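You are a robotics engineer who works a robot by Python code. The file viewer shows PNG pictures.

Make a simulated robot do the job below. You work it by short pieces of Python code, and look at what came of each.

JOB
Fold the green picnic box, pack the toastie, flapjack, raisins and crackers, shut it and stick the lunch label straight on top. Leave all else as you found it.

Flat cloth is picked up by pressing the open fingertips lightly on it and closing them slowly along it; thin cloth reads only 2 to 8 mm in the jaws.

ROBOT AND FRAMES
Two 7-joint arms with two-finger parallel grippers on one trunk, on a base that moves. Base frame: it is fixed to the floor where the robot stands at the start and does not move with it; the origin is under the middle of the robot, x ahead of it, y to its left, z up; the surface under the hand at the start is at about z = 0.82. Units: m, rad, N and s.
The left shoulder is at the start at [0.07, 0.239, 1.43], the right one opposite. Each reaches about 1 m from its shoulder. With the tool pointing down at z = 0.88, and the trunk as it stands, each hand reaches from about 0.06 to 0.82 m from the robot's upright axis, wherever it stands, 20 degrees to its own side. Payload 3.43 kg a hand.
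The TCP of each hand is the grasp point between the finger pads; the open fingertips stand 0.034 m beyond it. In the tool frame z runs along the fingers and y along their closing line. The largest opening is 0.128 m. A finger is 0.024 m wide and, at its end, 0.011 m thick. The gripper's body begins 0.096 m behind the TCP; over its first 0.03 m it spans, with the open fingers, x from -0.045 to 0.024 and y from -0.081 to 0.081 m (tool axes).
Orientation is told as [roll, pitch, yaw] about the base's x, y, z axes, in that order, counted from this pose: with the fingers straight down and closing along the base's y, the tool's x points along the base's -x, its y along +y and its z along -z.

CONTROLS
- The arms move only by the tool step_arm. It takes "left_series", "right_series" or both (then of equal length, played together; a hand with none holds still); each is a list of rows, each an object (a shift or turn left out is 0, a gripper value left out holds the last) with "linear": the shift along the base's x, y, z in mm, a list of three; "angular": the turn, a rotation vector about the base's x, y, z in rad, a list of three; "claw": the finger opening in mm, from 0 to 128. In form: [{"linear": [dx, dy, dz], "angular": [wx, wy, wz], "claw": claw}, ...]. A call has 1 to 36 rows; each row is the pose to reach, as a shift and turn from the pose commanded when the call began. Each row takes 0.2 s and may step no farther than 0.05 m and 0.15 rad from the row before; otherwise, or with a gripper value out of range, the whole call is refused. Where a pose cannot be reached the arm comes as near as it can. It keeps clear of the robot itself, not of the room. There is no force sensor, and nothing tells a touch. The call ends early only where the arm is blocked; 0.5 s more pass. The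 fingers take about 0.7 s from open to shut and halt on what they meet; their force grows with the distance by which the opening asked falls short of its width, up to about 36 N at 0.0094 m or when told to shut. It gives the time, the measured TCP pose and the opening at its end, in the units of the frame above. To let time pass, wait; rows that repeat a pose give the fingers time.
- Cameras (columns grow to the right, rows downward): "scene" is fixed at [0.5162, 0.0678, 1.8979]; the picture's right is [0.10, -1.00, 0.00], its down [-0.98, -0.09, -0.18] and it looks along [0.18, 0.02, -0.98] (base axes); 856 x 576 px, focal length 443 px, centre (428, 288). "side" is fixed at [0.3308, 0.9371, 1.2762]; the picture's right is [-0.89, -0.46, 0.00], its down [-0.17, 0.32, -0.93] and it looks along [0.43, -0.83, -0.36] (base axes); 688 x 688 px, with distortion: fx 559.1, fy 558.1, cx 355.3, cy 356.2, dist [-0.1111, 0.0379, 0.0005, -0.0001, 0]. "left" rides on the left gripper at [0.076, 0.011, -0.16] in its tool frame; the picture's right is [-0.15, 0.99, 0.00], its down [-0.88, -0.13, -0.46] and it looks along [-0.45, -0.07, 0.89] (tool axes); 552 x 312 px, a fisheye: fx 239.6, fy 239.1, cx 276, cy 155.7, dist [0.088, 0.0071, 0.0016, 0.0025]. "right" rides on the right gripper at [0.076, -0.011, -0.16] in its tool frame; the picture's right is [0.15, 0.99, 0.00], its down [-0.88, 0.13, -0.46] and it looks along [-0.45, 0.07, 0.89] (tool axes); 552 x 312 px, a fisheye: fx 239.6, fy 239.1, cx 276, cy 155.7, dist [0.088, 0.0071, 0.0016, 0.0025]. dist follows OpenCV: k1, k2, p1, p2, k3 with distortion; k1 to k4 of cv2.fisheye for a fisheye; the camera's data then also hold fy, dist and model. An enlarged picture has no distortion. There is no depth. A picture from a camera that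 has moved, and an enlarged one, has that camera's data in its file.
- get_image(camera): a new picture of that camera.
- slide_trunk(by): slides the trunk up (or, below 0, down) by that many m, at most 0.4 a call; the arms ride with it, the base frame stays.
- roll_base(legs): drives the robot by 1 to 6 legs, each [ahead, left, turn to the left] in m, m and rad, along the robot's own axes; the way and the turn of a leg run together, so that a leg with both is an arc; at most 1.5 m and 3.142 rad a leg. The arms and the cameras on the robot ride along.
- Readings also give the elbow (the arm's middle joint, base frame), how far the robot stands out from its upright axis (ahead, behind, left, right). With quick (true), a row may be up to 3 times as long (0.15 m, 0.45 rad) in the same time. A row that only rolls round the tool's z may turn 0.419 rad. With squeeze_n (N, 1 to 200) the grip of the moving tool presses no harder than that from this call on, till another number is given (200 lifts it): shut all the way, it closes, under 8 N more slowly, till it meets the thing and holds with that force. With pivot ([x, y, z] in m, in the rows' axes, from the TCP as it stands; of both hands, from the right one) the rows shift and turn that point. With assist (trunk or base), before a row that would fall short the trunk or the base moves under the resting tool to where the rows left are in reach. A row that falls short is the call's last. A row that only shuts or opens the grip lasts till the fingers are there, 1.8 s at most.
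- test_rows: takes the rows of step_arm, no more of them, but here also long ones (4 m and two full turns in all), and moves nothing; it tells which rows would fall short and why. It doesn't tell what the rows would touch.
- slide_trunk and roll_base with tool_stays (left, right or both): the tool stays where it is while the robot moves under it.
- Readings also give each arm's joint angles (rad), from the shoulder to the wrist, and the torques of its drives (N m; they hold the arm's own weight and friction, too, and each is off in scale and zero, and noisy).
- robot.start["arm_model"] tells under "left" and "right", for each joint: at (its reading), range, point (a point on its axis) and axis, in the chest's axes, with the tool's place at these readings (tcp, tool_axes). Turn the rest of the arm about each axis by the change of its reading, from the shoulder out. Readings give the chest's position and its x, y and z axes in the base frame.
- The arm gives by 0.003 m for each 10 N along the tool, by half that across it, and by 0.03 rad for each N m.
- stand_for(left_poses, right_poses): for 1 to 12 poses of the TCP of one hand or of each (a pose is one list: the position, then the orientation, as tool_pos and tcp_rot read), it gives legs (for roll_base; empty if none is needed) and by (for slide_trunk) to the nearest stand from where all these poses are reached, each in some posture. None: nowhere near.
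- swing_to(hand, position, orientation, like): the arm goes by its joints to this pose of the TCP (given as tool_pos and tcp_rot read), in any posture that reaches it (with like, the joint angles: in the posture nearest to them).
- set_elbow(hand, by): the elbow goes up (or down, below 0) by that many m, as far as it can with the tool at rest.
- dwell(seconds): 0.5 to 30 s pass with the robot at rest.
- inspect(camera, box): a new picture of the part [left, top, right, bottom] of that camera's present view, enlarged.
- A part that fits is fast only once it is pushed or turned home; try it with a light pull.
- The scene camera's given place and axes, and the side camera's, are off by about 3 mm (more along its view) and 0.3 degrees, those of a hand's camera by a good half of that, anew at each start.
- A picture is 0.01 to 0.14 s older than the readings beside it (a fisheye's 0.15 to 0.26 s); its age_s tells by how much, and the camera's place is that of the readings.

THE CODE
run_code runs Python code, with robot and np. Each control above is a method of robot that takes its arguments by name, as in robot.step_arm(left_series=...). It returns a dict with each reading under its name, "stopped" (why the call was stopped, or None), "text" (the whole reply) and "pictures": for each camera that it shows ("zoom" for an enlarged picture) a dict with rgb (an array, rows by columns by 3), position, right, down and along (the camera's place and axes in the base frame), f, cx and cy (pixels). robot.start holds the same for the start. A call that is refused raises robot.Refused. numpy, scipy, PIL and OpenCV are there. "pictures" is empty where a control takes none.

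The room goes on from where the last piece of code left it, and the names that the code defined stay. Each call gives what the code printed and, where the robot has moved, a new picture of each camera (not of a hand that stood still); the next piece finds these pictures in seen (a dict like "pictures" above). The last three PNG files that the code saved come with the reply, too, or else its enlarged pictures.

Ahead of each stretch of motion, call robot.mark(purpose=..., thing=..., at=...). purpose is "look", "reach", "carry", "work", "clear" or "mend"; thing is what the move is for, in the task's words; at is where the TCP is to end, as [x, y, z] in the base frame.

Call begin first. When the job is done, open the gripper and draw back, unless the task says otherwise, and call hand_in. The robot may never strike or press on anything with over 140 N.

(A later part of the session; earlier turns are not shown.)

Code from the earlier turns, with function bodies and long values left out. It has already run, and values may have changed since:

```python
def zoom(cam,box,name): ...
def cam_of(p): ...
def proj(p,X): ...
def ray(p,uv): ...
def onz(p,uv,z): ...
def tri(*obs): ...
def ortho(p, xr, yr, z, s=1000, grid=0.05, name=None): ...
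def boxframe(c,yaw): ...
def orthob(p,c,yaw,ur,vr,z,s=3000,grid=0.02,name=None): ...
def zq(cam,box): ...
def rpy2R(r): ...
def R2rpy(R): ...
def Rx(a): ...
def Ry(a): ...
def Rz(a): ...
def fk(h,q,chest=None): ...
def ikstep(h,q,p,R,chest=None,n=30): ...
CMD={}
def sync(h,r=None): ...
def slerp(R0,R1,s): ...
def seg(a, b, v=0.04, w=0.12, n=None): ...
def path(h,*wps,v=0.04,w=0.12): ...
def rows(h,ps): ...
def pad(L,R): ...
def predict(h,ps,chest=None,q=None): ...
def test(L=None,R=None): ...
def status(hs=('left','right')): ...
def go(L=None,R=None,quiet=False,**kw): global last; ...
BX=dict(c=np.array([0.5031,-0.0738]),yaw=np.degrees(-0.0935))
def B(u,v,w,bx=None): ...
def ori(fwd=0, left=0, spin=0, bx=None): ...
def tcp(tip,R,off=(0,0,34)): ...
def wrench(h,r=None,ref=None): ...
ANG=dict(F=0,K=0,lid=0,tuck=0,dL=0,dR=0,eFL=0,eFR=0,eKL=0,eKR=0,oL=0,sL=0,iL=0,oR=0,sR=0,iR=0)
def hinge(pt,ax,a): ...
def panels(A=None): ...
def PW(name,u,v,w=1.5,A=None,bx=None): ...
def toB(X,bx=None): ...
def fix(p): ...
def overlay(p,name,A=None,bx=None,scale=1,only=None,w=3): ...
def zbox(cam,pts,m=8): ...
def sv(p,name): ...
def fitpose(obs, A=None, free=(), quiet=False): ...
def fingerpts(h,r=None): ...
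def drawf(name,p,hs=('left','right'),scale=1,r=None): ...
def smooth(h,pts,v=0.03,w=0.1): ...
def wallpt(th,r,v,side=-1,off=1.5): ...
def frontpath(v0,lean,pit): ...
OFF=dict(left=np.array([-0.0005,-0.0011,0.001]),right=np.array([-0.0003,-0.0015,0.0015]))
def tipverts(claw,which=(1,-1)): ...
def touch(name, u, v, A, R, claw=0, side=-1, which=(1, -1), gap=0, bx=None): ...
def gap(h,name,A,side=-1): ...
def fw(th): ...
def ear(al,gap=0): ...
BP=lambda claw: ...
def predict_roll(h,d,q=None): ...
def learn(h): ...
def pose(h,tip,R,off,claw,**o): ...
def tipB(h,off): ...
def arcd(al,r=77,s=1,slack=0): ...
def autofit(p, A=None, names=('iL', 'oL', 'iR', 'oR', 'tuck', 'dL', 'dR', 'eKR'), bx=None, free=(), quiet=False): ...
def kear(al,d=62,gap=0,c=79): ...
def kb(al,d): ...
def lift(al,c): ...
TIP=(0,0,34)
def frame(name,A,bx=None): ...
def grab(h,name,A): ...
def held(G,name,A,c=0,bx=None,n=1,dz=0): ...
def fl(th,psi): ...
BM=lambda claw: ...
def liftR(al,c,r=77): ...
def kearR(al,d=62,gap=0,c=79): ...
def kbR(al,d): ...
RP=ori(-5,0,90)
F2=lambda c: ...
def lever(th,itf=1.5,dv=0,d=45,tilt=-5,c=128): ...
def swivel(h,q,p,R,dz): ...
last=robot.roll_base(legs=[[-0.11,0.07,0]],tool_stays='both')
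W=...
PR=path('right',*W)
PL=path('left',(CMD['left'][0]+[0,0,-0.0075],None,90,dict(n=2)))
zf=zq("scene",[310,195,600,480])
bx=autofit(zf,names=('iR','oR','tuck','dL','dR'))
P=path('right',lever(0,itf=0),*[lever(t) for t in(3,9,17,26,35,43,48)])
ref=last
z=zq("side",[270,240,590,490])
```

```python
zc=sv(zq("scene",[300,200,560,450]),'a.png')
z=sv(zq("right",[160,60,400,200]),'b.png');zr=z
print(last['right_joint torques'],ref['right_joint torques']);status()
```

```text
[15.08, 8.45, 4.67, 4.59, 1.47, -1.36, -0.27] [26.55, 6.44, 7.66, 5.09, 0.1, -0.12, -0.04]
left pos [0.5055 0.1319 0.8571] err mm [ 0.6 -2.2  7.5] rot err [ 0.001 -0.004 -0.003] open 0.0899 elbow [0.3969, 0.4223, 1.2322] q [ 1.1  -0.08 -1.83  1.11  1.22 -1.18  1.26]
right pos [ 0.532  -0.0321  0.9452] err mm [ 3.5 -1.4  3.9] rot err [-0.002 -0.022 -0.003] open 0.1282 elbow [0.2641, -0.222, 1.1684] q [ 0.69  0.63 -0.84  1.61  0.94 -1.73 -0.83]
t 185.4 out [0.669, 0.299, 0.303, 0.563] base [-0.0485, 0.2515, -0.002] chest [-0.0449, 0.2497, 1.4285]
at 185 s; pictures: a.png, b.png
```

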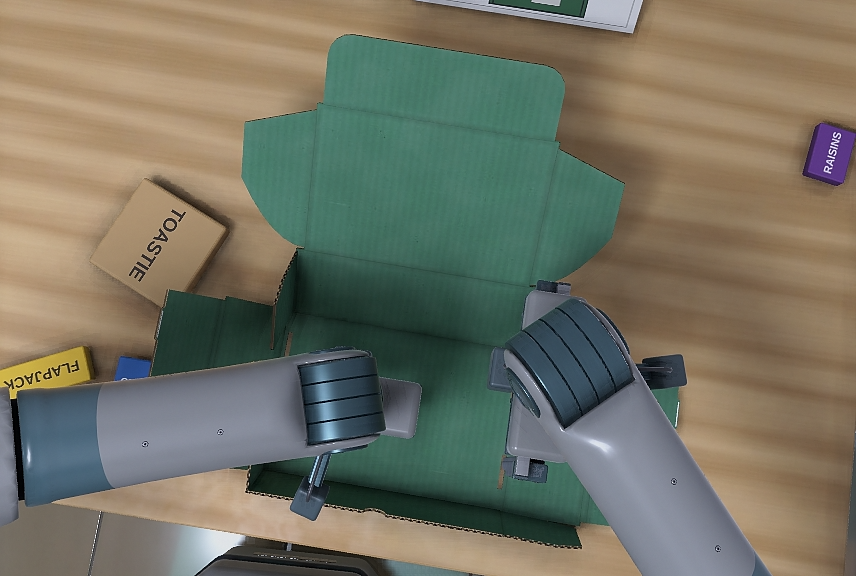

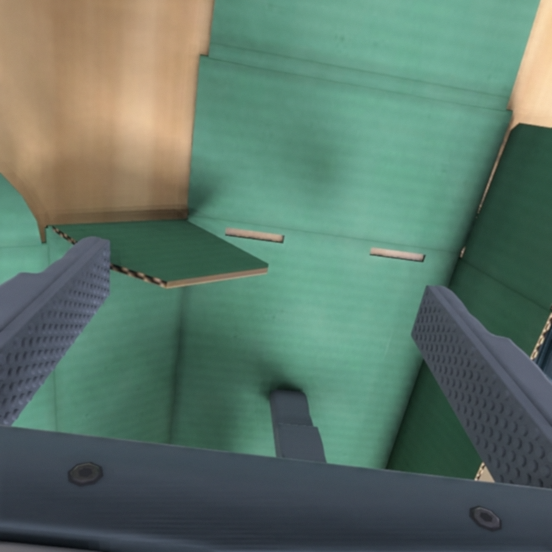

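```python
obs=[(zr,'base',60.5,-119.65,3,225,232),(zr,'base',26.5,-119.65,3,284,238),(zr,'base',-26.5,-119.65,3,370,251),(zr,'base',-60.5,-119.65,3,425,257),(zr,'oR',83,-204.7,3,199,56),(zr,'oR',-83,-204.7,3,513,111),
(zr,'eKR',142,-200.2,1.5,167,286),(zr,'eKR',89,-200.2,1.5,267,271),(zr,'eKR',157.7,-123.2,1.5,49,227),
(zc,'dL',289,183.3,3,245,122),(zc,'dR',289,-183.3,3,624,183),(zc,'lid',319.5,115,3,319,103),(zc,'lid',319.5,-115,3,559,143),(zc,'K',160,123.2,3,298,250),(zc,'F',-160,123.2,1.5,247,491),(zc,'eFR',-142,-200.2,1.5,582,547)]
bx,a=fitpose(obs,dict(K=45),free=['K','lid','eKR','F'])
BX.update(bx);print(tipB('right',F2(128)))
T,_=panels(a);print('finger in ear frame',np.linalg.inv(T['eKR'])@np.r_[tipB('right',F2(128)),1])
```

```text
{'c': array([0.4968, 0.0926]), 'yaw': np.float64(-3.8506312900462665)} {'K': np.float64(37.5), 'lid': np.float64(-2.7), 'eKR': np.float64(91.2), 'F': np.float64(81.7)} res [0.5 1.1 0.1 1.  0.1 0.7 0.4 0.4 0.9 1.7 0.3 1.  0.6 1.3 0.2 0.8]
[ 107.2889 -121.5854   89.1806]
finger in ear frame [ 155.3442 -177.2517    1.9884    1.    ]
at 185 s; pictures: none, as the robot has not moved
```

```python
ANG.update(lid=-2,F=81)
W=[lever(t,itf=2.5,d=53,dv=1.5+8*np.clip((t-55)/35,0,1)) for t in(45,53,61,69,77,84,89,91)]
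P=path('right',*W)
PL=path('left',(CMD['left'][0]+[0,0,-0.002],None,90,dict(n=1)))
test(PL,P);ref=last
robot.mark(purpose="work",thing="green picnic box back wall",at=P[-1][0].tolist())
go(PL,P);print(tipB('right',F2(128)))
z=zq("side",[330,200,620,490]);overlay(z,'a.png',dict(K=90),only=['K','lid','tuck','dL','dR','eKL','eKR']);zs=z
zr=zq("right",[160,60,400,200]);overlay(zr,'b.png',dict(K=90,eKR=100))
```

```text
n rows 8 every row is in reach
left pred q [ 1.09 -0.08 -1.83  1.07  1.23 -1.17  1.23] err 0.0000 elbow end [0.3913 0.4196 1.2251] y range 0.42 0.42
right pred q [ 0.56  0.68 -0.84  1.81  0.93 -1.74 -0.7 ] err 0.0002 elbow end [ 0.2223 -0.2428  1.1462] y range -0.243 -0.223
left pos [0.5055 0.1318 0.8571] err mm [ 0.6 -2.3  9.5] rot err [ 0.001 -0.006 -0.003] open 0.0899 elbow [0.3984, 0.4226, 1.2261] q [ 1.1  -0.08 -1.83  1.1   1.22 -1.18  1.26]
right pos [ 0.4564 -0.0195  0.9323] err mm [ 1.2 -1.5  4. ] rot err [-0.003 -0.016 -0.003] open 0.1275 elbow [0.2209, -0.247, 1.1475] q [ 0.56  0.7  -0.84  1.84  0.92 -1.74 -0.68]
t 187.3 out [0.602, 0.299, 0.303, 0.584] base [-0.0485, 0.2515, -0.002] chest [-0.0466, 0.2498, 1.4292]
[  30.796  -114.7651   75.8986]
at 187 s; pictures: scene, right, side, a.png, b.png
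```

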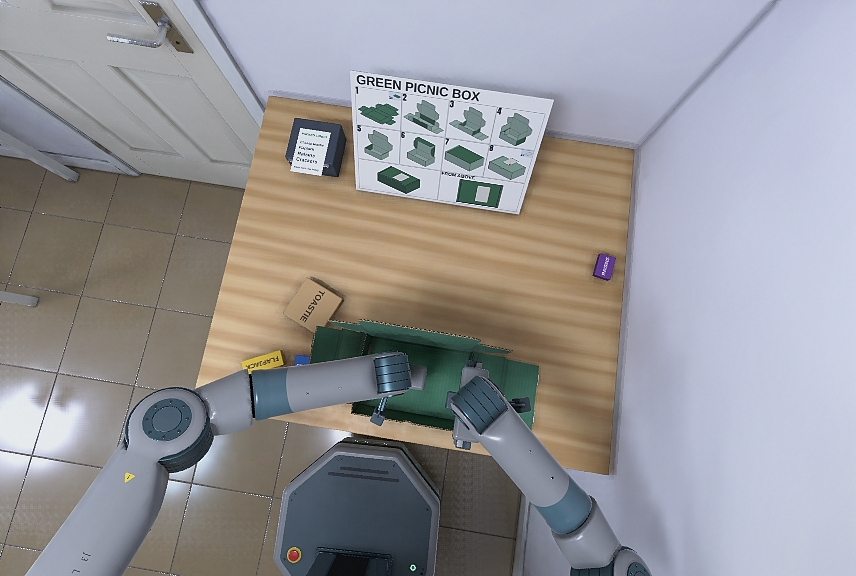

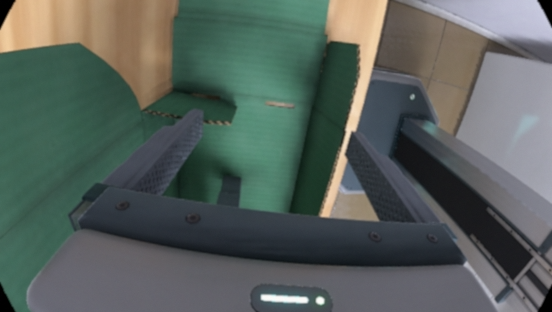

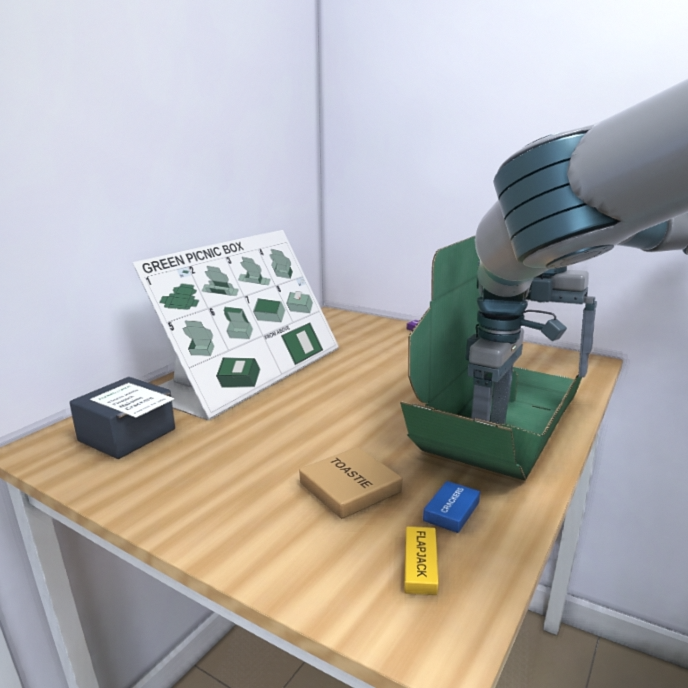

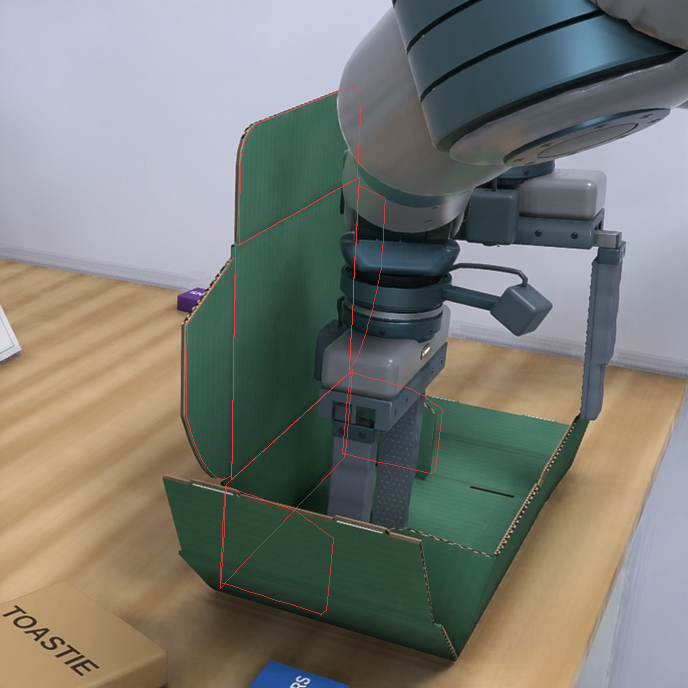

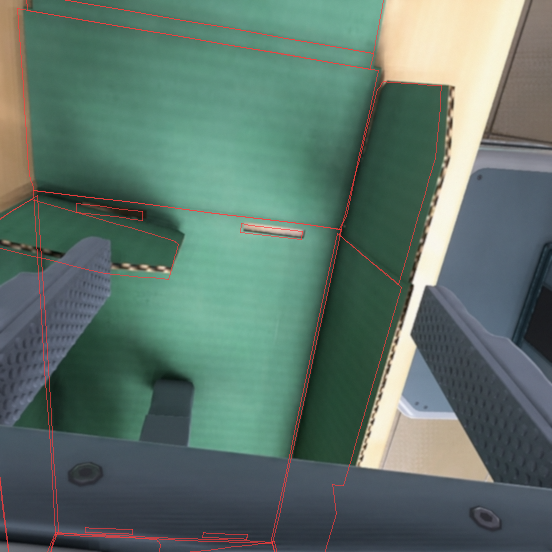

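```python
zr=sv(zq("right",[130,30,400,230]),'b.png');zc=sv(zq("scene",[300,305,550,455]),'a.png')
```

```text
at 187 s; pictures: b.png, a.png
```

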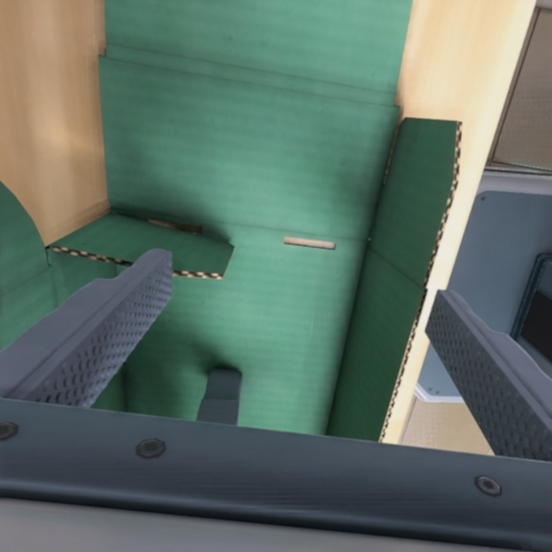

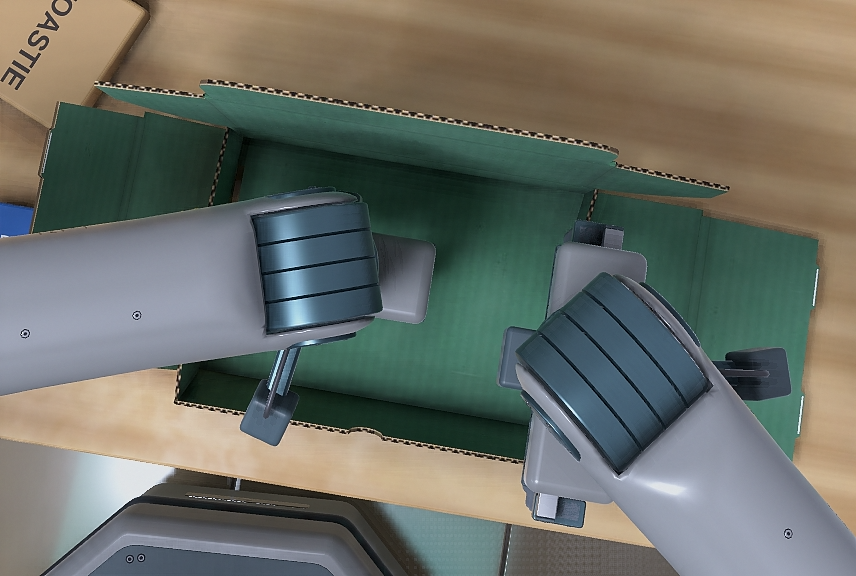

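```python
obs=[(zr,'base',-26.5,-119.65,3,284,241),(zr,'base',-60.5,-119.65,3,335,246),(zr,'oR',83,-204.7,3,99,56),(zr,'oR',-83,-204.7,3,401,107),
(zr,'eKR',142,-200.2,1.5,223,277),(zr,'eKR',157.7,-123.2,1.5,50,247),(zr,'eFR',-142,-200.2,1.5,459,123),(zr,'F',-160,-123.2,1.5,427,287),
(zc,'dL',289,183.3,1.5,95,85),(zc,'dR',289,-183.3,1.5,729,188),(zc,'K',160,123.2,1.5,227,129),(zc,'F',-160,123.2,1.5,176,402),(zc,'iR',76,-287.3,3,818,240),(zc,'iL',76,287.3,1.5,58,102),(zc,'oL',83,204.7,1.5,146,113)]
bx,a=fitpose(obs,dict(K=90,eKR=97),free=['K','lid','eKR','F','eFR','oL','iL'])
BX.update(bx);ANG.update(a)
print('f2 pad',tipB('right',BM(127.5)),'f1 pad',tipB('right',BP(127.5)),'wall top outer',toB(PW('F',-160,-115,0)),'apex',toB(PW('eKR',154,-175)))
```

```text
{'c': array([0.4969, 0.0922]), 'yaw': np.float64(-4.040028380348333)} {'K': np.float64(90.0), 'lid': np.float64(-2.6), 'eKR': np.float64(98.1), 'F': np.float64(79.7), 'eFR': np.float64(-3.6), 'oL': np.float64(43.0), 'iL': np.float64(9.7)} res [1.2 1.4 2.1 1.6 0.  0.4 0.1 2.9 1.6 1.4 1.  1.5 2.7 1.8 1.2]
f2 pad [  28.6324 -114.3585   74.0633] f1 pad [ -98.5464 -114.4314   83.1082] wall top outer [ -97.2296 -115.       78.2592] apex [  30.3803 -115.944    73.7784]
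at 187 s; pictures: none, as the robot has not moved
```

```python
F2c=lambda c:(0,-(c/2+5.5),34)
print(toB(CMD['right'][0]+OFF['right']+CMD['right'][1]@np.array(F2c(128))/1000))
W=[pose('right',B(30,-113.5,71.0),ori(-3,0,90),F2c(128),128,n=1),pose('right',B(29.5,-113.5,70.8),ori(2,0,90),F2c(128),128,n=1),pose('right',B(30,-113.5,70.5),ori(6.5,0,90),F2c(128),128,n=1)]
for c in(124.3,120.6,116.9,113.2,109.5): W.append(pose('right',B(31,-113.5,70.3),ori(6.5,0,90),F2c(c),c,n=1))
P=path('right',*W);test(R=P)
robot.mark(purpose="work",thing="green picnic box front wall",at=P[-1][0].tolist())
go(R=P);o=last['right_opening']*1000;print('f2 pad',tipB('right',BM(o)),'f1 pad',tipB('right',BP(o)))
zr=zq("right",[130,30,400,230]);overlay(zr,'b.png',dict(F=90),w=1.5);zc=zq("scene",[300,305,550,455]);overlay(zc,'a.png',dict(F=90),w=1.5)
```

```text
[  32.432  -113.2834   70.4862]
n rows 8 every row is in reach
right pred q [ 0.48  0.72 -0.86  1.91  0.74 -1.6  -0.64] err 0.0001 elbow end [ 0.192  -0.2566  1.1407] y range -0.26 -0.247
right pos [ 0.4555 -0.0171  0.92  ] err mm [-0.8  0.9  4.8] rot err [-0.001 -0.015 -0.001] open 0.1092 elbow [0.1925, -0.259, 1.1441] q [ 0.47  0.74 -0.86  1.95  0.73 -1.6  -0.63]
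t 189.2 out [0.602, 0.299, 0.303, 0.596] base [-0.0486, 0.2515, -0.002] chest [-0.0473, 0.2507, 1.4295]
f2 pad [  24.8815 -112.0699   73.4479] f1 pad [ -83.4251 -111.9308   59.5084]
at 189 s; pictures: scene, right, side, b.png, a.png
```

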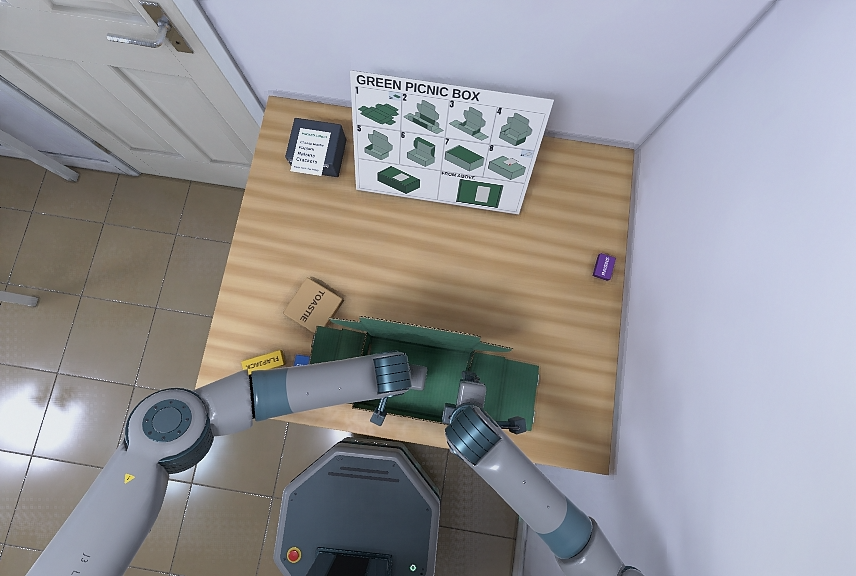

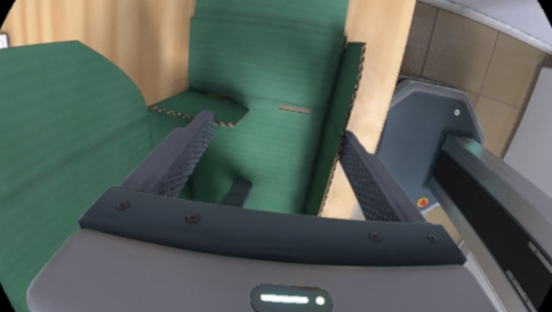

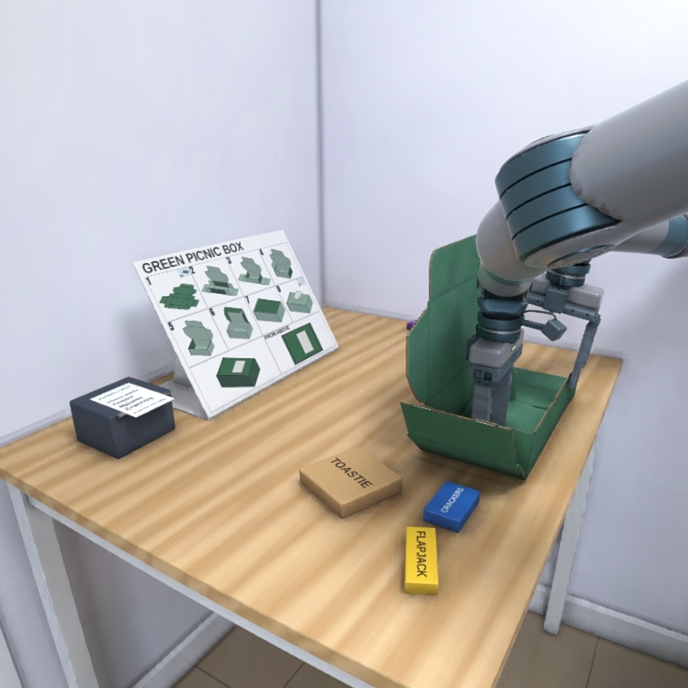

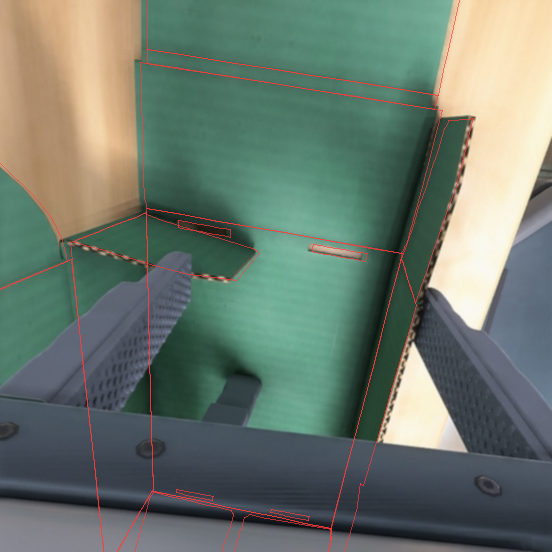

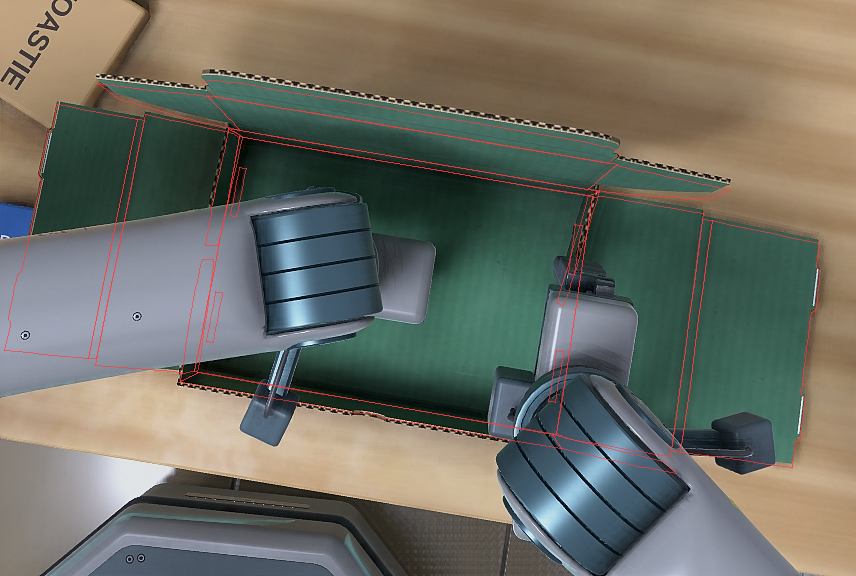

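```python
ANG.update(F=89.5,K=89.5,lid=-3,eKL=87)
def fl2(th,phi,n='L'): return {'o'+n:th,'s'+n:phi/2,'i'+n:phi/2}
def rollpose(th,phi,d,lam,o=None,n='L',u=0,gapA=0,gapB=0):
    h='left' if n=='L' else 'right';s=1 if n=='L' else -1
    A=fl2(th,phi,n);R=ori(0,-s*lam);T,_=panels(A);Ti=np.linalg.inv(T['o'+n])
    def at(o): return touch('i'+n,u,s*(211.2+d),A,R,claw=o,which=(-s,),gap=gapA)
    def gB(o):
        p=at(o)
        pts=[(Ti@np.r_[toB(p+R@np.array([0,s*o/2,34-k])/1000),1])[:3] for k in np.arange(1,110,2.)]
        g=[-q[2] for q in pts if abs(q[1])<=205.5]
        return min(g) if g else 999
    if o is None:
        os_=np.arange(4,100,.25);o=next((x for x in os_ if gapB<=gB(x)<900),100)
    p=at(o)
    return (p-OFF[h],R,o,dict(n=1)),gB(o)
OFF['left']=np.array([0.0005,-0.001,0.0])
ST1=[(43,10,50,42,30),(52,16,49,43,33),(62,25,48,44,38),(72,35,47,45,44),(81,46,46,45,50),(88,58,46,44,None),(90,72,47,37,None),(90,86,48,27,None),(90,100,50,15,None),(90,114,53,4,None)]
ST2=[(90,128,56,-1,None),(90,142,59,-1,None),(90,155,62,0,None),(90,165,63,0,None)]
for s in ST1+ST2:
    (p,R,o,_),g=rollpose(*s);print(s,'o %.1f gB %.1f'%(o,g),'A',toB(p+R@np.array(BM(o))/1000)[1:].round(0),'B',toB(p+R@np.array(BP(o))/1000)[1:].round(0))
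w0=rollpose(43,10,52,42,30,gapA=8)[0]
W0=[pose('left',B(4,40,20),ori(),TIP,88,n=1),pose('left',B(2,52,62),ori(0,-3),TIP,70,n=1),pose('left',B(0,75,103),ori(0,-8),TIP,50,n=1),pose('left',B(0,115,128),ori(0,-14),TIP,35,n=1),pose('left',B(0,160,145),ori(0,-20),TIP,30,n=1),pose('left',B(0,205,152),ori(0,-26),TIP,30,n=1),pose('left',B(0,248,144),ori(0,-32),TIP,30,n=1),pose('left',B(0,270,116),ori(0,-38),TIP,30,n=1),pose('left',B(0,260,92),ori(0,-42),TIP,30,n=1),w0]
P=path('left',*W0,*[rollpose(*s)[0] for s in ST1+ST2])
for p,R,c in P[:10]: print(toB(p+R@np.array([0,-c/2-11,34])/1000)[1:].round(0),toB(p+R@np.array([0,c/2+11,34])/1000)[1:].round(0))
test(P)
q=last['left_joint angles']
for p,R,c in P:
    q,e=ikstep('left',q,p,R);print(q.round(2))
```

```text
(43, 10, 50, 42, 30) o 30.0 gB 999.0 A [227.  90.] B [249.  70.]
(52, 16, 49, 43, 33) o 33.0 gB 999.0 A [206. 106.] B [230.  84.]
(62, 25, 48, 44, 38) o 38.0 gB 999.0 A [177. 119.] B [204.  93.]
(72, 35, 47, 45, 44) o 44.0 gB 999.0 A [145. 124.] B [176.  93.]
(81, 46, 46, 45, 50) o 50.0 gB 999.0 A [116. 119.] B [151.  84.]
(88, 58, 46, 44, None) o 51.5 gB 0.1 A [ 93. 110.] B [130.  74.]
(90, 72, 47, 37, None) o 56.5 gB 0.1 A [83. 99.] B [128.  65.]
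(90, 86, 48, 27, None) o 55.5 gB 0.2 A [79. 89.] B [128.  64.]
(90, 100, 50, 15, None) o 53.8 gB 0.2 A [76. 77.] B [128.  63.]
(90, 114, 53, 4, None) o 52.5 gB 0.2 A [76. 64.] B [129.  61.]
(90, 128, 56, -1, None) o 50.2 gB 0.2 A [79. 51.] B [129.  52.]
(90, 142, 59, -1, None) o 44.2 gB 0.1 A [85. 37.] B [129.  38.]
(90, 155, 62, 0, None) o 34.8 gB 0.1 A [94. 26.] B [129.  26.]
(90, 165, 63, 0, None) o 25.5 gB 0.1 A [103.  19.] B [129.  19.]
[-14.  20.] [96. 20.]
[ 7. 64.] [99. 60.]
[ 40. 108.] [112.  98.]
[ 88. 135.] [144. 121.]
[137. 154.] [185. 136.]
[183. 163.] [229. 141.]
[227. 158.] [271. 130.]
[250. 132.] [291. 100.]
[242. 109.] [280.  75.]
[226.  94.] [265.  60.]
n rows 24 every row is in reach
left pred q [ 1.19  0.09 -1.91  1.32  1.27 -1.13  1.29] err 0.0001 elbow end [0.4119 0.4956 1.2611] y range 0.426 0.758
[ 1.12 -0.07 -1.82  1.13  1.24 -1.2   1.25]
[ 1.18  0.02 -1.78  1.3   1.25 -1.22  1.3 ]
[ 1.22  0.15 -1.74  1.48  1.28 -1.2   1.32]
[ 1.23  0.31 -1.69  1.61  1.31 -1.13  1.27]
[ 1.22  0.46 -1.65  1.7   1.37 -1.06  1.16]
[ 1.19  0.61 -1.61  1.73  1.46 -0.98  1.  ]
[ 1.12  0.72 -1.56  1.69  1.6  -0.9   0.77]
[ 1.02  0.75 -1.51  1.6   1.75 -0.85  0.52]
[ 0.95  0.73 -1.48  1.52  1.83 -0.81  0.39]
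[ 0.94  0.69 -1.49  1.49  1.82 -0.79  0.39]
[ 0.94  0.68 -1.49  1.5   1.8  -0.79  0.42]
[ 0.96  0.67 -1.5   1.54  1.79 -0.77  0.47]
[ 0.98  0.64 -1.5   1.56  1.77 -0.76  0.53]
[ 0.98  0.59 -1.51  1.56  1.74 -0.73  0.57]
[ 0.98  0.54 -1.53  1.54  1.71 -0.71  0.62]
[ 0.98  0.49 -1.56  1.51  1.66 -0.69  0.67]
[ 1.05  0.44 -1.64  1.52  1.52 -0.72  0.86]
[ 1.13  0.36 -1.73  1.53  1.39 -0.83  1.08]
[ 1.2   0.25 -1.8   1.5   1.31 -0.99  1.24]
[ 1.24  0.13 -1.86  1.42  1.29 -1.13  1.32]
[ 1.23  0.07 -1.9   1.36  1.29 -1.19  1.33]
[ 1.21  0.07 -1.9   1.33  1.28 -1.17  1.32]
[ 1.19  0.08 -1.91  1.32  1.27 -1.14  1.3 ]
[ 1.19  0.09 -1.91  1.32  1.27 -1.13  1.29]
at 189 s; pictures: scene, side
```

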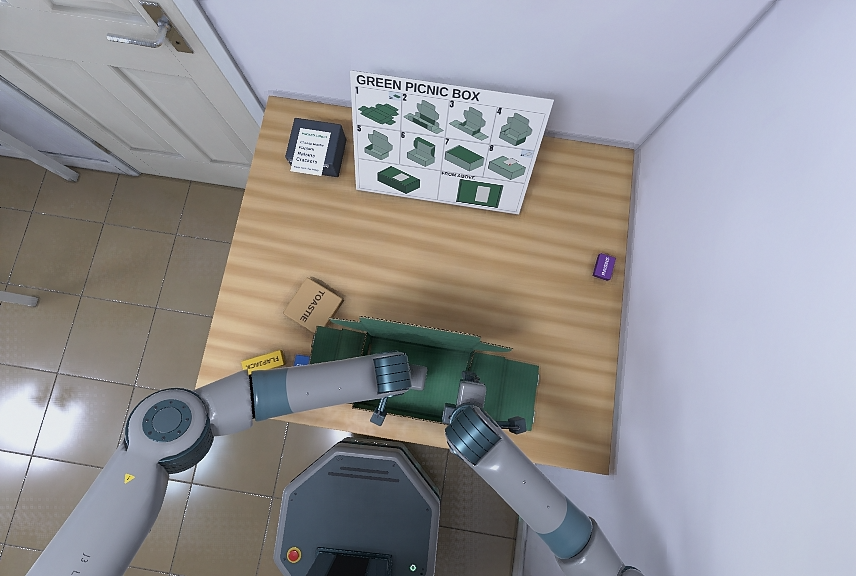

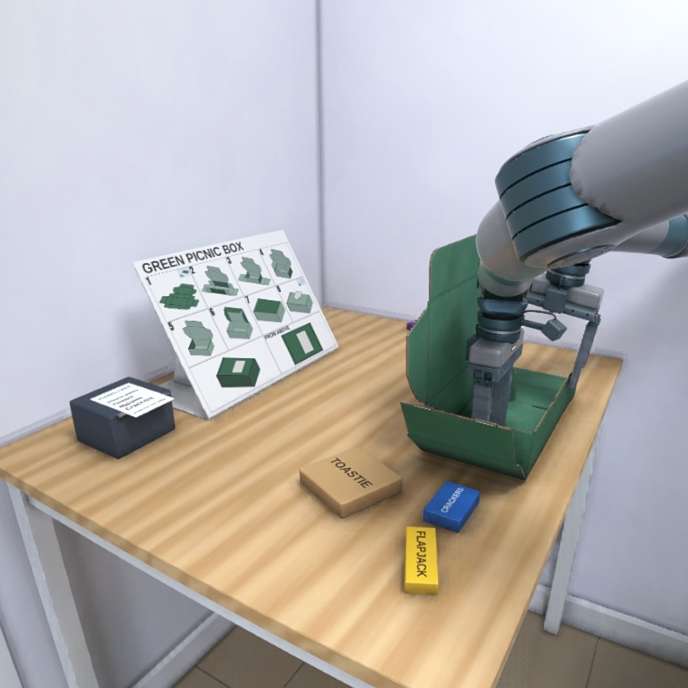

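```python
import inspect as _i
status()
print(ANG)
print(len(P))
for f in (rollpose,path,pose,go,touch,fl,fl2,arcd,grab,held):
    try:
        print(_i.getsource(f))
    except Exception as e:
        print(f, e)
for c in ('scene','side'):
    p=robot.get_image(camera=c)['pictures'][c]
    sv(p,c)
```

```text
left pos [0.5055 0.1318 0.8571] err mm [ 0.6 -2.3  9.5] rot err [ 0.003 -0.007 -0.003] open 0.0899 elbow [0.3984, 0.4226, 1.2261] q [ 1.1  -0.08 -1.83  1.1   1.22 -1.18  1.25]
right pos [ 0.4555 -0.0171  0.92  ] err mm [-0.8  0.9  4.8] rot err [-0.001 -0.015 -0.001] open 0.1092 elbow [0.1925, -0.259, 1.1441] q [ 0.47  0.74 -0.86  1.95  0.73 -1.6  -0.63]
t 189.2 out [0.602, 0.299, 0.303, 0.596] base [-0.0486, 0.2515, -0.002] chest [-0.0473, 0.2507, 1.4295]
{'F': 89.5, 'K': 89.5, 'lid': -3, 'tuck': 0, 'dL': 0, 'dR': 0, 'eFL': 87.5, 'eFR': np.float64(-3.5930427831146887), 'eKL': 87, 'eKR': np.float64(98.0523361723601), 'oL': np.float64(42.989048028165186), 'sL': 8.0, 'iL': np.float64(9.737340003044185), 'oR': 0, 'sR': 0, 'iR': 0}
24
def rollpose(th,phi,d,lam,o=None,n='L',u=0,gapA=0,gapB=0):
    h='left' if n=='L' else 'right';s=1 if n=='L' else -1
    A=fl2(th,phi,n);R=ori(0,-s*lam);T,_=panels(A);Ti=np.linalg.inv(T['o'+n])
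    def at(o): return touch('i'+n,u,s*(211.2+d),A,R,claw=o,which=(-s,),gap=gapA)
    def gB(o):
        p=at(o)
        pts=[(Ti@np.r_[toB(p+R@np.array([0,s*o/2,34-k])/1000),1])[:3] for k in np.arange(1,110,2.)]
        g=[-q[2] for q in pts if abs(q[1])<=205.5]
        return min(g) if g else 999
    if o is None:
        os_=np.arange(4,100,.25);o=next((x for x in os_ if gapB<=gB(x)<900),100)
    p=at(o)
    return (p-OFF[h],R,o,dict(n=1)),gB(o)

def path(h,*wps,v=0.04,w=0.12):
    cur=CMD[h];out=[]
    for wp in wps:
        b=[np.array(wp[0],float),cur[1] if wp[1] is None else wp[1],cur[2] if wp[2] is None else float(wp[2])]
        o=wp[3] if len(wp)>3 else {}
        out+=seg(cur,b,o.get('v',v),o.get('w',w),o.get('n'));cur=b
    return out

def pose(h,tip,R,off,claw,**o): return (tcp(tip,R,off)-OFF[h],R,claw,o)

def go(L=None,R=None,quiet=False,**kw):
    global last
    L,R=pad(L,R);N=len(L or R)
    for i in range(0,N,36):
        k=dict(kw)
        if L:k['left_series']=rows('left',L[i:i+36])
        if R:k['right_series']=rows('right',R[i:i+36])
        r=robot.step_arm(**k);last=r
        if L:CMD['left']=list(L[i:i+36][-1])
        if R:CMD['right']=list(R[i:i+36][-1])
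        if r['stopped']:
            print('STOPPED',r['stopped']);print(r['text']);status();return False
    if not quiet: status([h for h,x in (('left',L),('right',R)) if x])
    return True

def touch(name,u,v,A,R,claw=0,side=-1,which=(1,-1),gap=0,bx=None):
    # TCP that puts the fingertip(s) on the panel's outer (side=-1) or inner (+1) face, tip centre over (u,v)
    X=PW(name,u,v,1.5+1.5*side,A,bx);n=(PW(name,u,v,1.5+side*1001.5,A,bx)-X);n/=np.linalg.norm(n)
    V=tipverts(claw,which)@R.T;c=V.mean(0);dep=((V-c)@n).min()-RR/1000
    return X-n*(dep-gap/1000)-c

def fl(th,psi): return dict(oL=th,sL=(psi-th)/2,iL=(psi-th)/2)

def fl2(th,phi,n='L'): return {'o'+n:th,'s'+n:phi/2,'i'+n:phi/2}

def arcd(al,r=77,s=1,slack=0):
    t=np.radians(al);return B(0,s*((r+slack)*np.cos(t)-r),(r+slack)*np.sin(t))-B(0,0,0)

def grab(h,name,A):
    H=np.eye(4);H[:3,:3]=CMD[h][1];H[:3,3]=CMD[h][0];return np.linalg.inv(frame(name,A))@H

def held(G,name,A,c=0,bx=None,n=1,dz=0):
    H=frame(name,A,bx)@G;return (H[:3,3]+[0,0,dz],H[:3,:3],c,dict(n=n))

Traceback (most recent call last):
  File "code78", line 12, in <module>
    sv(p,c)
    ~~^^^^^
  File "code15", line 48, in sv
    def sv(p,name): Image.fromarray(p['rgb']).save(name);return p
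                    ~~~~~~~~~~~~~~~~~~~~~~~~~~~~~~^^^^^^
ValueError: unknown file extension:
at 189 s; pictures: none, as the robot has not moved
```

```python
p=zq('scene',[330,250,530,400]);sv(p,'a.png')
p=zq('side',[180,280,560,620]);sv(p,'b.png')
for i,r_ in enumerate(P):
    print(i,np.round(toB(r_[0]),1),round(r_[2],1))
```

```text
0 [ 3.4 41.  54. ] 88.0
1 [ 1.4 54.7 96. ] 70.0
2 [ -0.6  80.7 136.7] 50.0
3 [ -0.6 124.2 161. ] 35.0
4 [ -0.6 172.6 176.9] 30.0
5 [ -0.6 220.9 182.6] 30.0
6 [ -0.6 267.  172.8] 30.0
7 [ -0.6 291.9 142.8] 30.0
8 [ -0.6 283.7 117.3] 30.0
9 [ -0.6 268.4 102.2] 30.0
10 [ -0.6 260.9 105.4] 30.0
11 [ -0.6 240.9 120.1] 33.0
12 [ -0.6 213.9 130.5] 38.0
13 [ -0.6 184.5 132.2] 44.0
14 [ -0.6 157.4 125.6] 50.0
15 [ -0.6 135.5 116.4] 51.5
16 [ -0.6 125.9 109.6] 56.5
17 [ -0.6 118.9 106.4] 55.5
18 [ -0.6 111.3 102.9] 53.8
19 [ -0.6 104.8  96.3] 52.5
20 [ -0.6 103.5  85.2] 50.2
21 [ -0.6 106.6  71.7] 44.2
22 [ -0.6 111.2  59.8] 34.8
23 [ -0.6 115.8  53.5] 25.5
at 189 s; pictures: a.png, b.png
```

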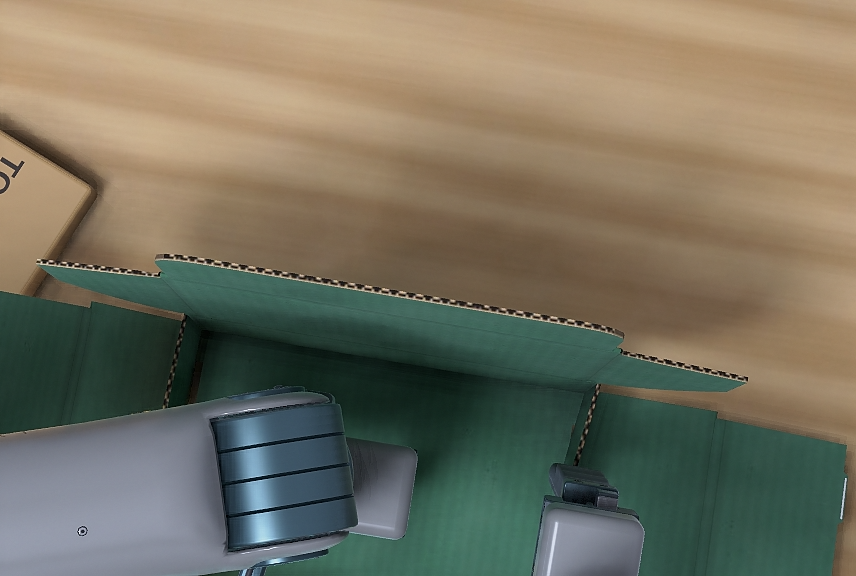

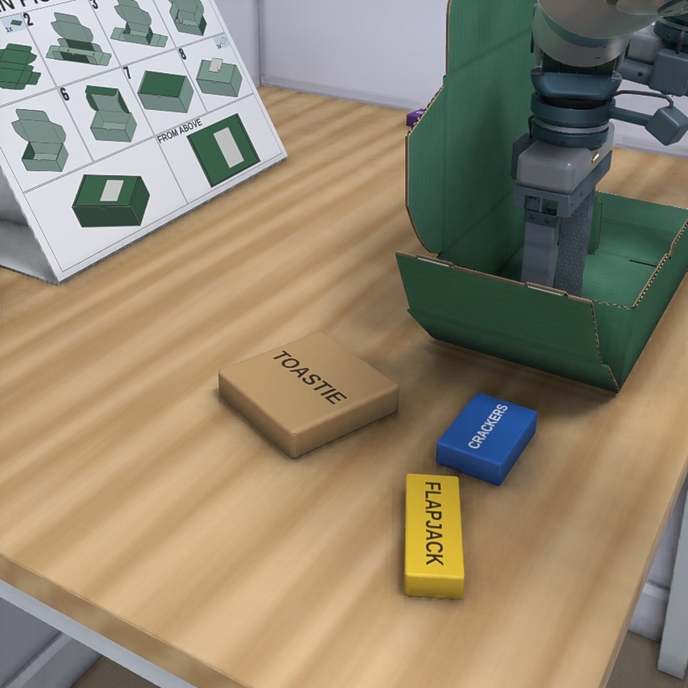

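```python
robot.mark(purpose='reach',thing='left side wall of the green picnic box',at=[float(x) for x in P[9][0]])
ok=go(L=P[:10])
p=zq('side',[300,280,660,620]);overlay(p,'a.png',ANG)
```

```text
Traceback (most recent call last):
  File "code80", line 2, in <module>
    ok=go(L=P[:10])
  File "code9", line 85, in go
    r=robot.step_arm(**k);last=r
Refused: row 5 steps farther than a row can; nothing moved
at 189 s; pictures: scene, side
```

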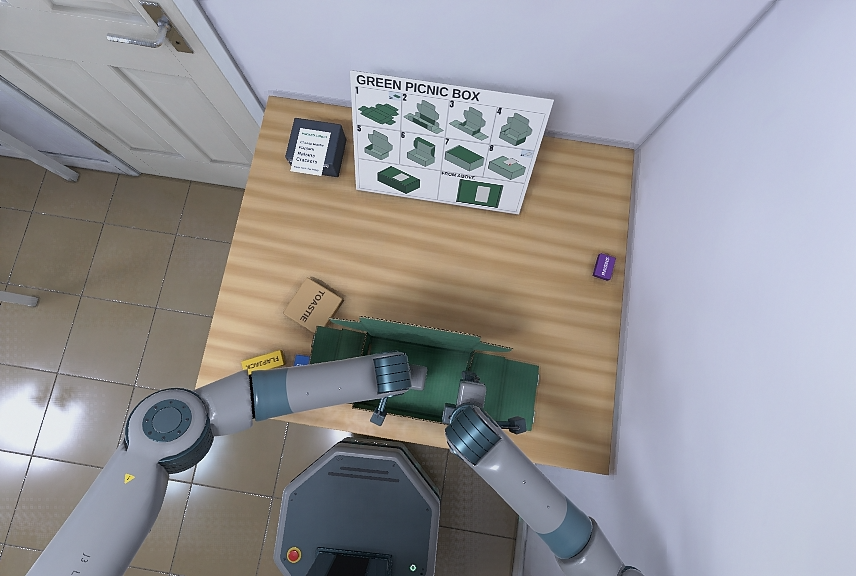

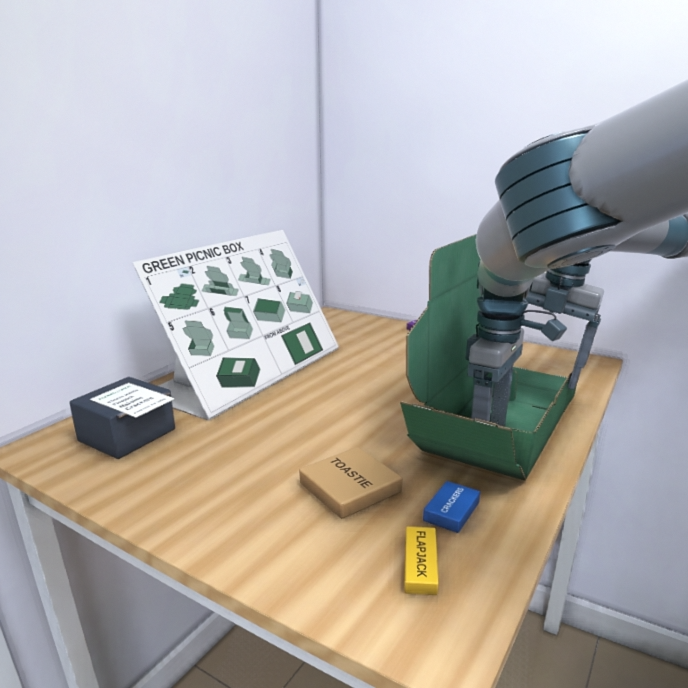

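```python
from scipy.spatial.transform import Rotation as Rot
def steps(h,rs):
    cur=CMD[h];out=[]
    for r_ in rs:
        out.append((round(1000*np.linalg.norm(r_[0]-cur[0]),1),round(float(Rot.from_matrix(r_[1]@cur[1].T).magnitude()),3)));cur=r_
    return out
print(steps('left',P))
P[4]=[P[4][0]+(B(0,-1.5,-0.5)-B(0,0,0)),P[4][1],P[4][2]]
P[5]=[P[5][0]+(B(0,-1.0,0)-B(0,0,0)),P[5][1],P[5][2]]
s_=steps('left',P);print(s_)
if max(a for a,b in s_)<49.9 and max(b for a,b in s_)<0.1499:
    robot.mark(purpose='reach',thing='left side wall of the green picnic box',at=[float(x) for x in P[9][0]])
    ok=go(L=P[:10])
    p=zq('side',[300,280,660,620]);overlay(p,'a.png',ANG)
```

```text
[(np.float64(26.3), 0.015), (np.float64(44.2), 0.052), (np.float64(48.3), 0.087), (np.float64(49.8), 0.105), (np.float64(51.0), 0.105), (np.float64(48.6), 0.105), (np.float64(47.1), 0.105), (np.float64(39.0), 0.105), (np.float64(26.8), 0.07), (np.float64(21.4), 0.0), (np.float64(8.2), 0.0), (np.float64(24.8), 0.017), (np.float64(28.9), 0.017), (np.float64(29.5), 0.017), (np.float64(27.9), 0.0), (np.float64(23.8), 0.017), (np.float64(11.8), 0.122), (np.float64(7.6), 0.175), (np.float64(8.4), 0.209), (np.float64(9.3), 0.192), (np.float64(11.2), 0.087), (np.float64(13.8), 0.0), (np.float64(12.8), 0.017), (np.float64(7.8), 0.0)]
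[(np.float64(26.3), 0.015), (np.float64(44.2), 0.052), (np.float64(48.3), 0.087), (np.float64(49.8), 0.105), (np.float64(49.4), 0.105), (np.float64(49.2), 0.105), (np.float64(48.1), 0.105), (np.float64(39.0), 0.105), (np.float64(26.8), 0.07), (np.float64(21.4), 0.0), (np.float64(8.2), 0.0), (np.float64(24.8), 0.017), (np.float64(28.9), 0.017), (np.float64(29.5), 0.017), (np.float64(27.9), 0.0), (np.float64(23.8), 0.017), (np.float64(11.8), 0.122), (np.float64(7.6), 0.175), (np.float64(8.4), 0.209), (np.float64(9.3), 0.192), (np.float64(11.2), 0.087), (np.float64(13.8), 0.0), (np.float64(12.8), 0.017), (np.float64(7.8), 0.0)]
at 189 s; pictures: none, as the robot has not moved
```

```python
def fit(h,rs,cur=None):
    cur=cur or CMD[h];out=[]
    for r_ in rs:
        d=np.linalg.norm(r_[0]-cur[0]);a=float(Rot.from_matrix(r_[1]@cur[1].T).magnitude())
        n=int(max(1,np.ceil(d/0.04995),np.ceil(a/0.1495)))
        out+= [r_] if n==1 else seg(cur,list(r_),1,1,n)
        cur=r_
    return out
robot.mark(purpose='reach',thing='left side wall of the green picnic box',at=[float(x) for x in P[9][0]])
ok=go(L=fit('left',P[:10]))
p=zq('side',[300,280,660,620]);overlay(p,'a.png',ANG)
```

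```text
left pos [0.518  0.3592 0.9199] err mm [ 2.7 -0.9 -2.1] rot err [ 0.005  0.004 -0.   ] open 0.0305 elbow [0.3088, 0.7385, 1.2253] q [ 0.94  0.7  -1.48  1.52  1.78 -0.79  0.43]
t 192.2 out [0.639, 0.299, 0.566, 0.596] base [-0.0485, 0.2515, -0.002] chest [-0.0427, 0.2504, 1.4275]
at 192 s; pictures: scene, left, side, a.png
```

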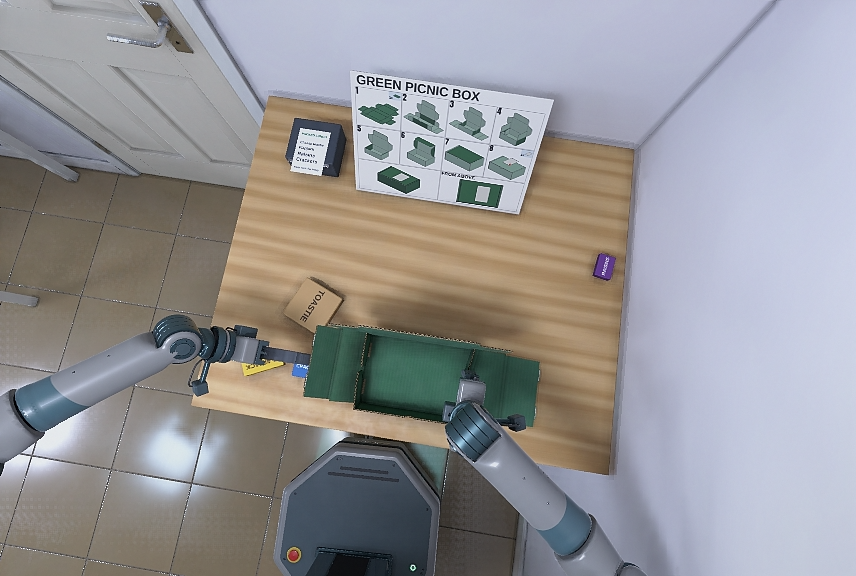

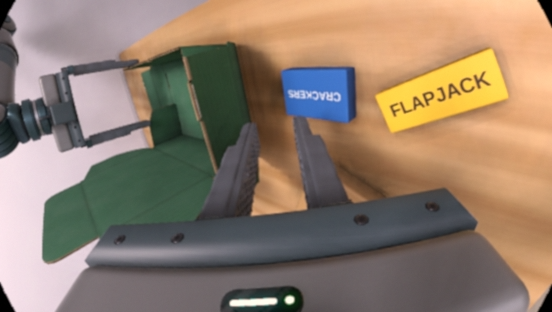

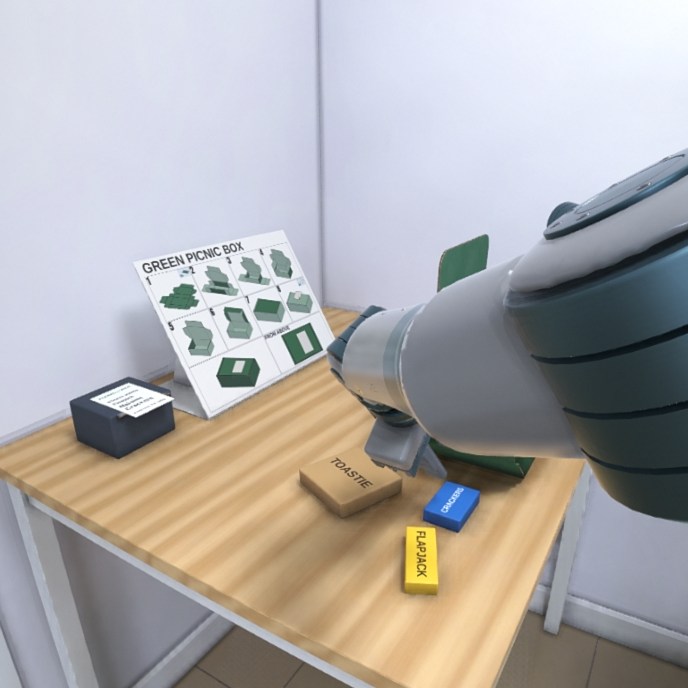

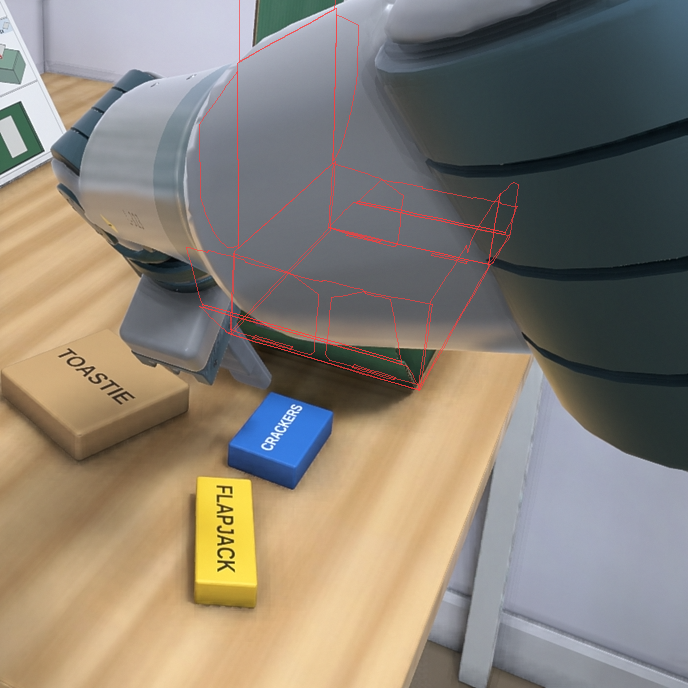

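```python
p=zq('scene',[290,280,560,460]);overlay(p,'a.png',ANG);sv(p,'b.png')
overlay(seen['left'],'c.png',ANG,scale=2)
status()
```

```text
left pos [0.518  0.3592 0.9199] err mm [ 2.7 -0.9 -2.1] rot err [ 0.005  0.004 -0.   ] open 0.0305 elbow [0.3088, 0.7385, 1.2253] q [ 0.94  0.7  -1.48  1.52  1.78 -0.79  0.43]
right pos [ 0.4577 -0.0186  0.9171] err mm [ 1.4 -0.6  1.9] rot err [ 0.002 -0.007 -0.002] open 0.1095 elbow [0.1949, -0.2613, 1.1427] q [ 0.48  0.74 -0.86  1.95  0.74 -1.6  -0.63]
t 192.2 out [0.639, 0.299, 0.566, 0.596] base [-0.0485, 0.2515, -0.002] chest [-0.0427, 0.2504, 1.4275]
at 192 s; pictures: a.png, b.png, c.png
```

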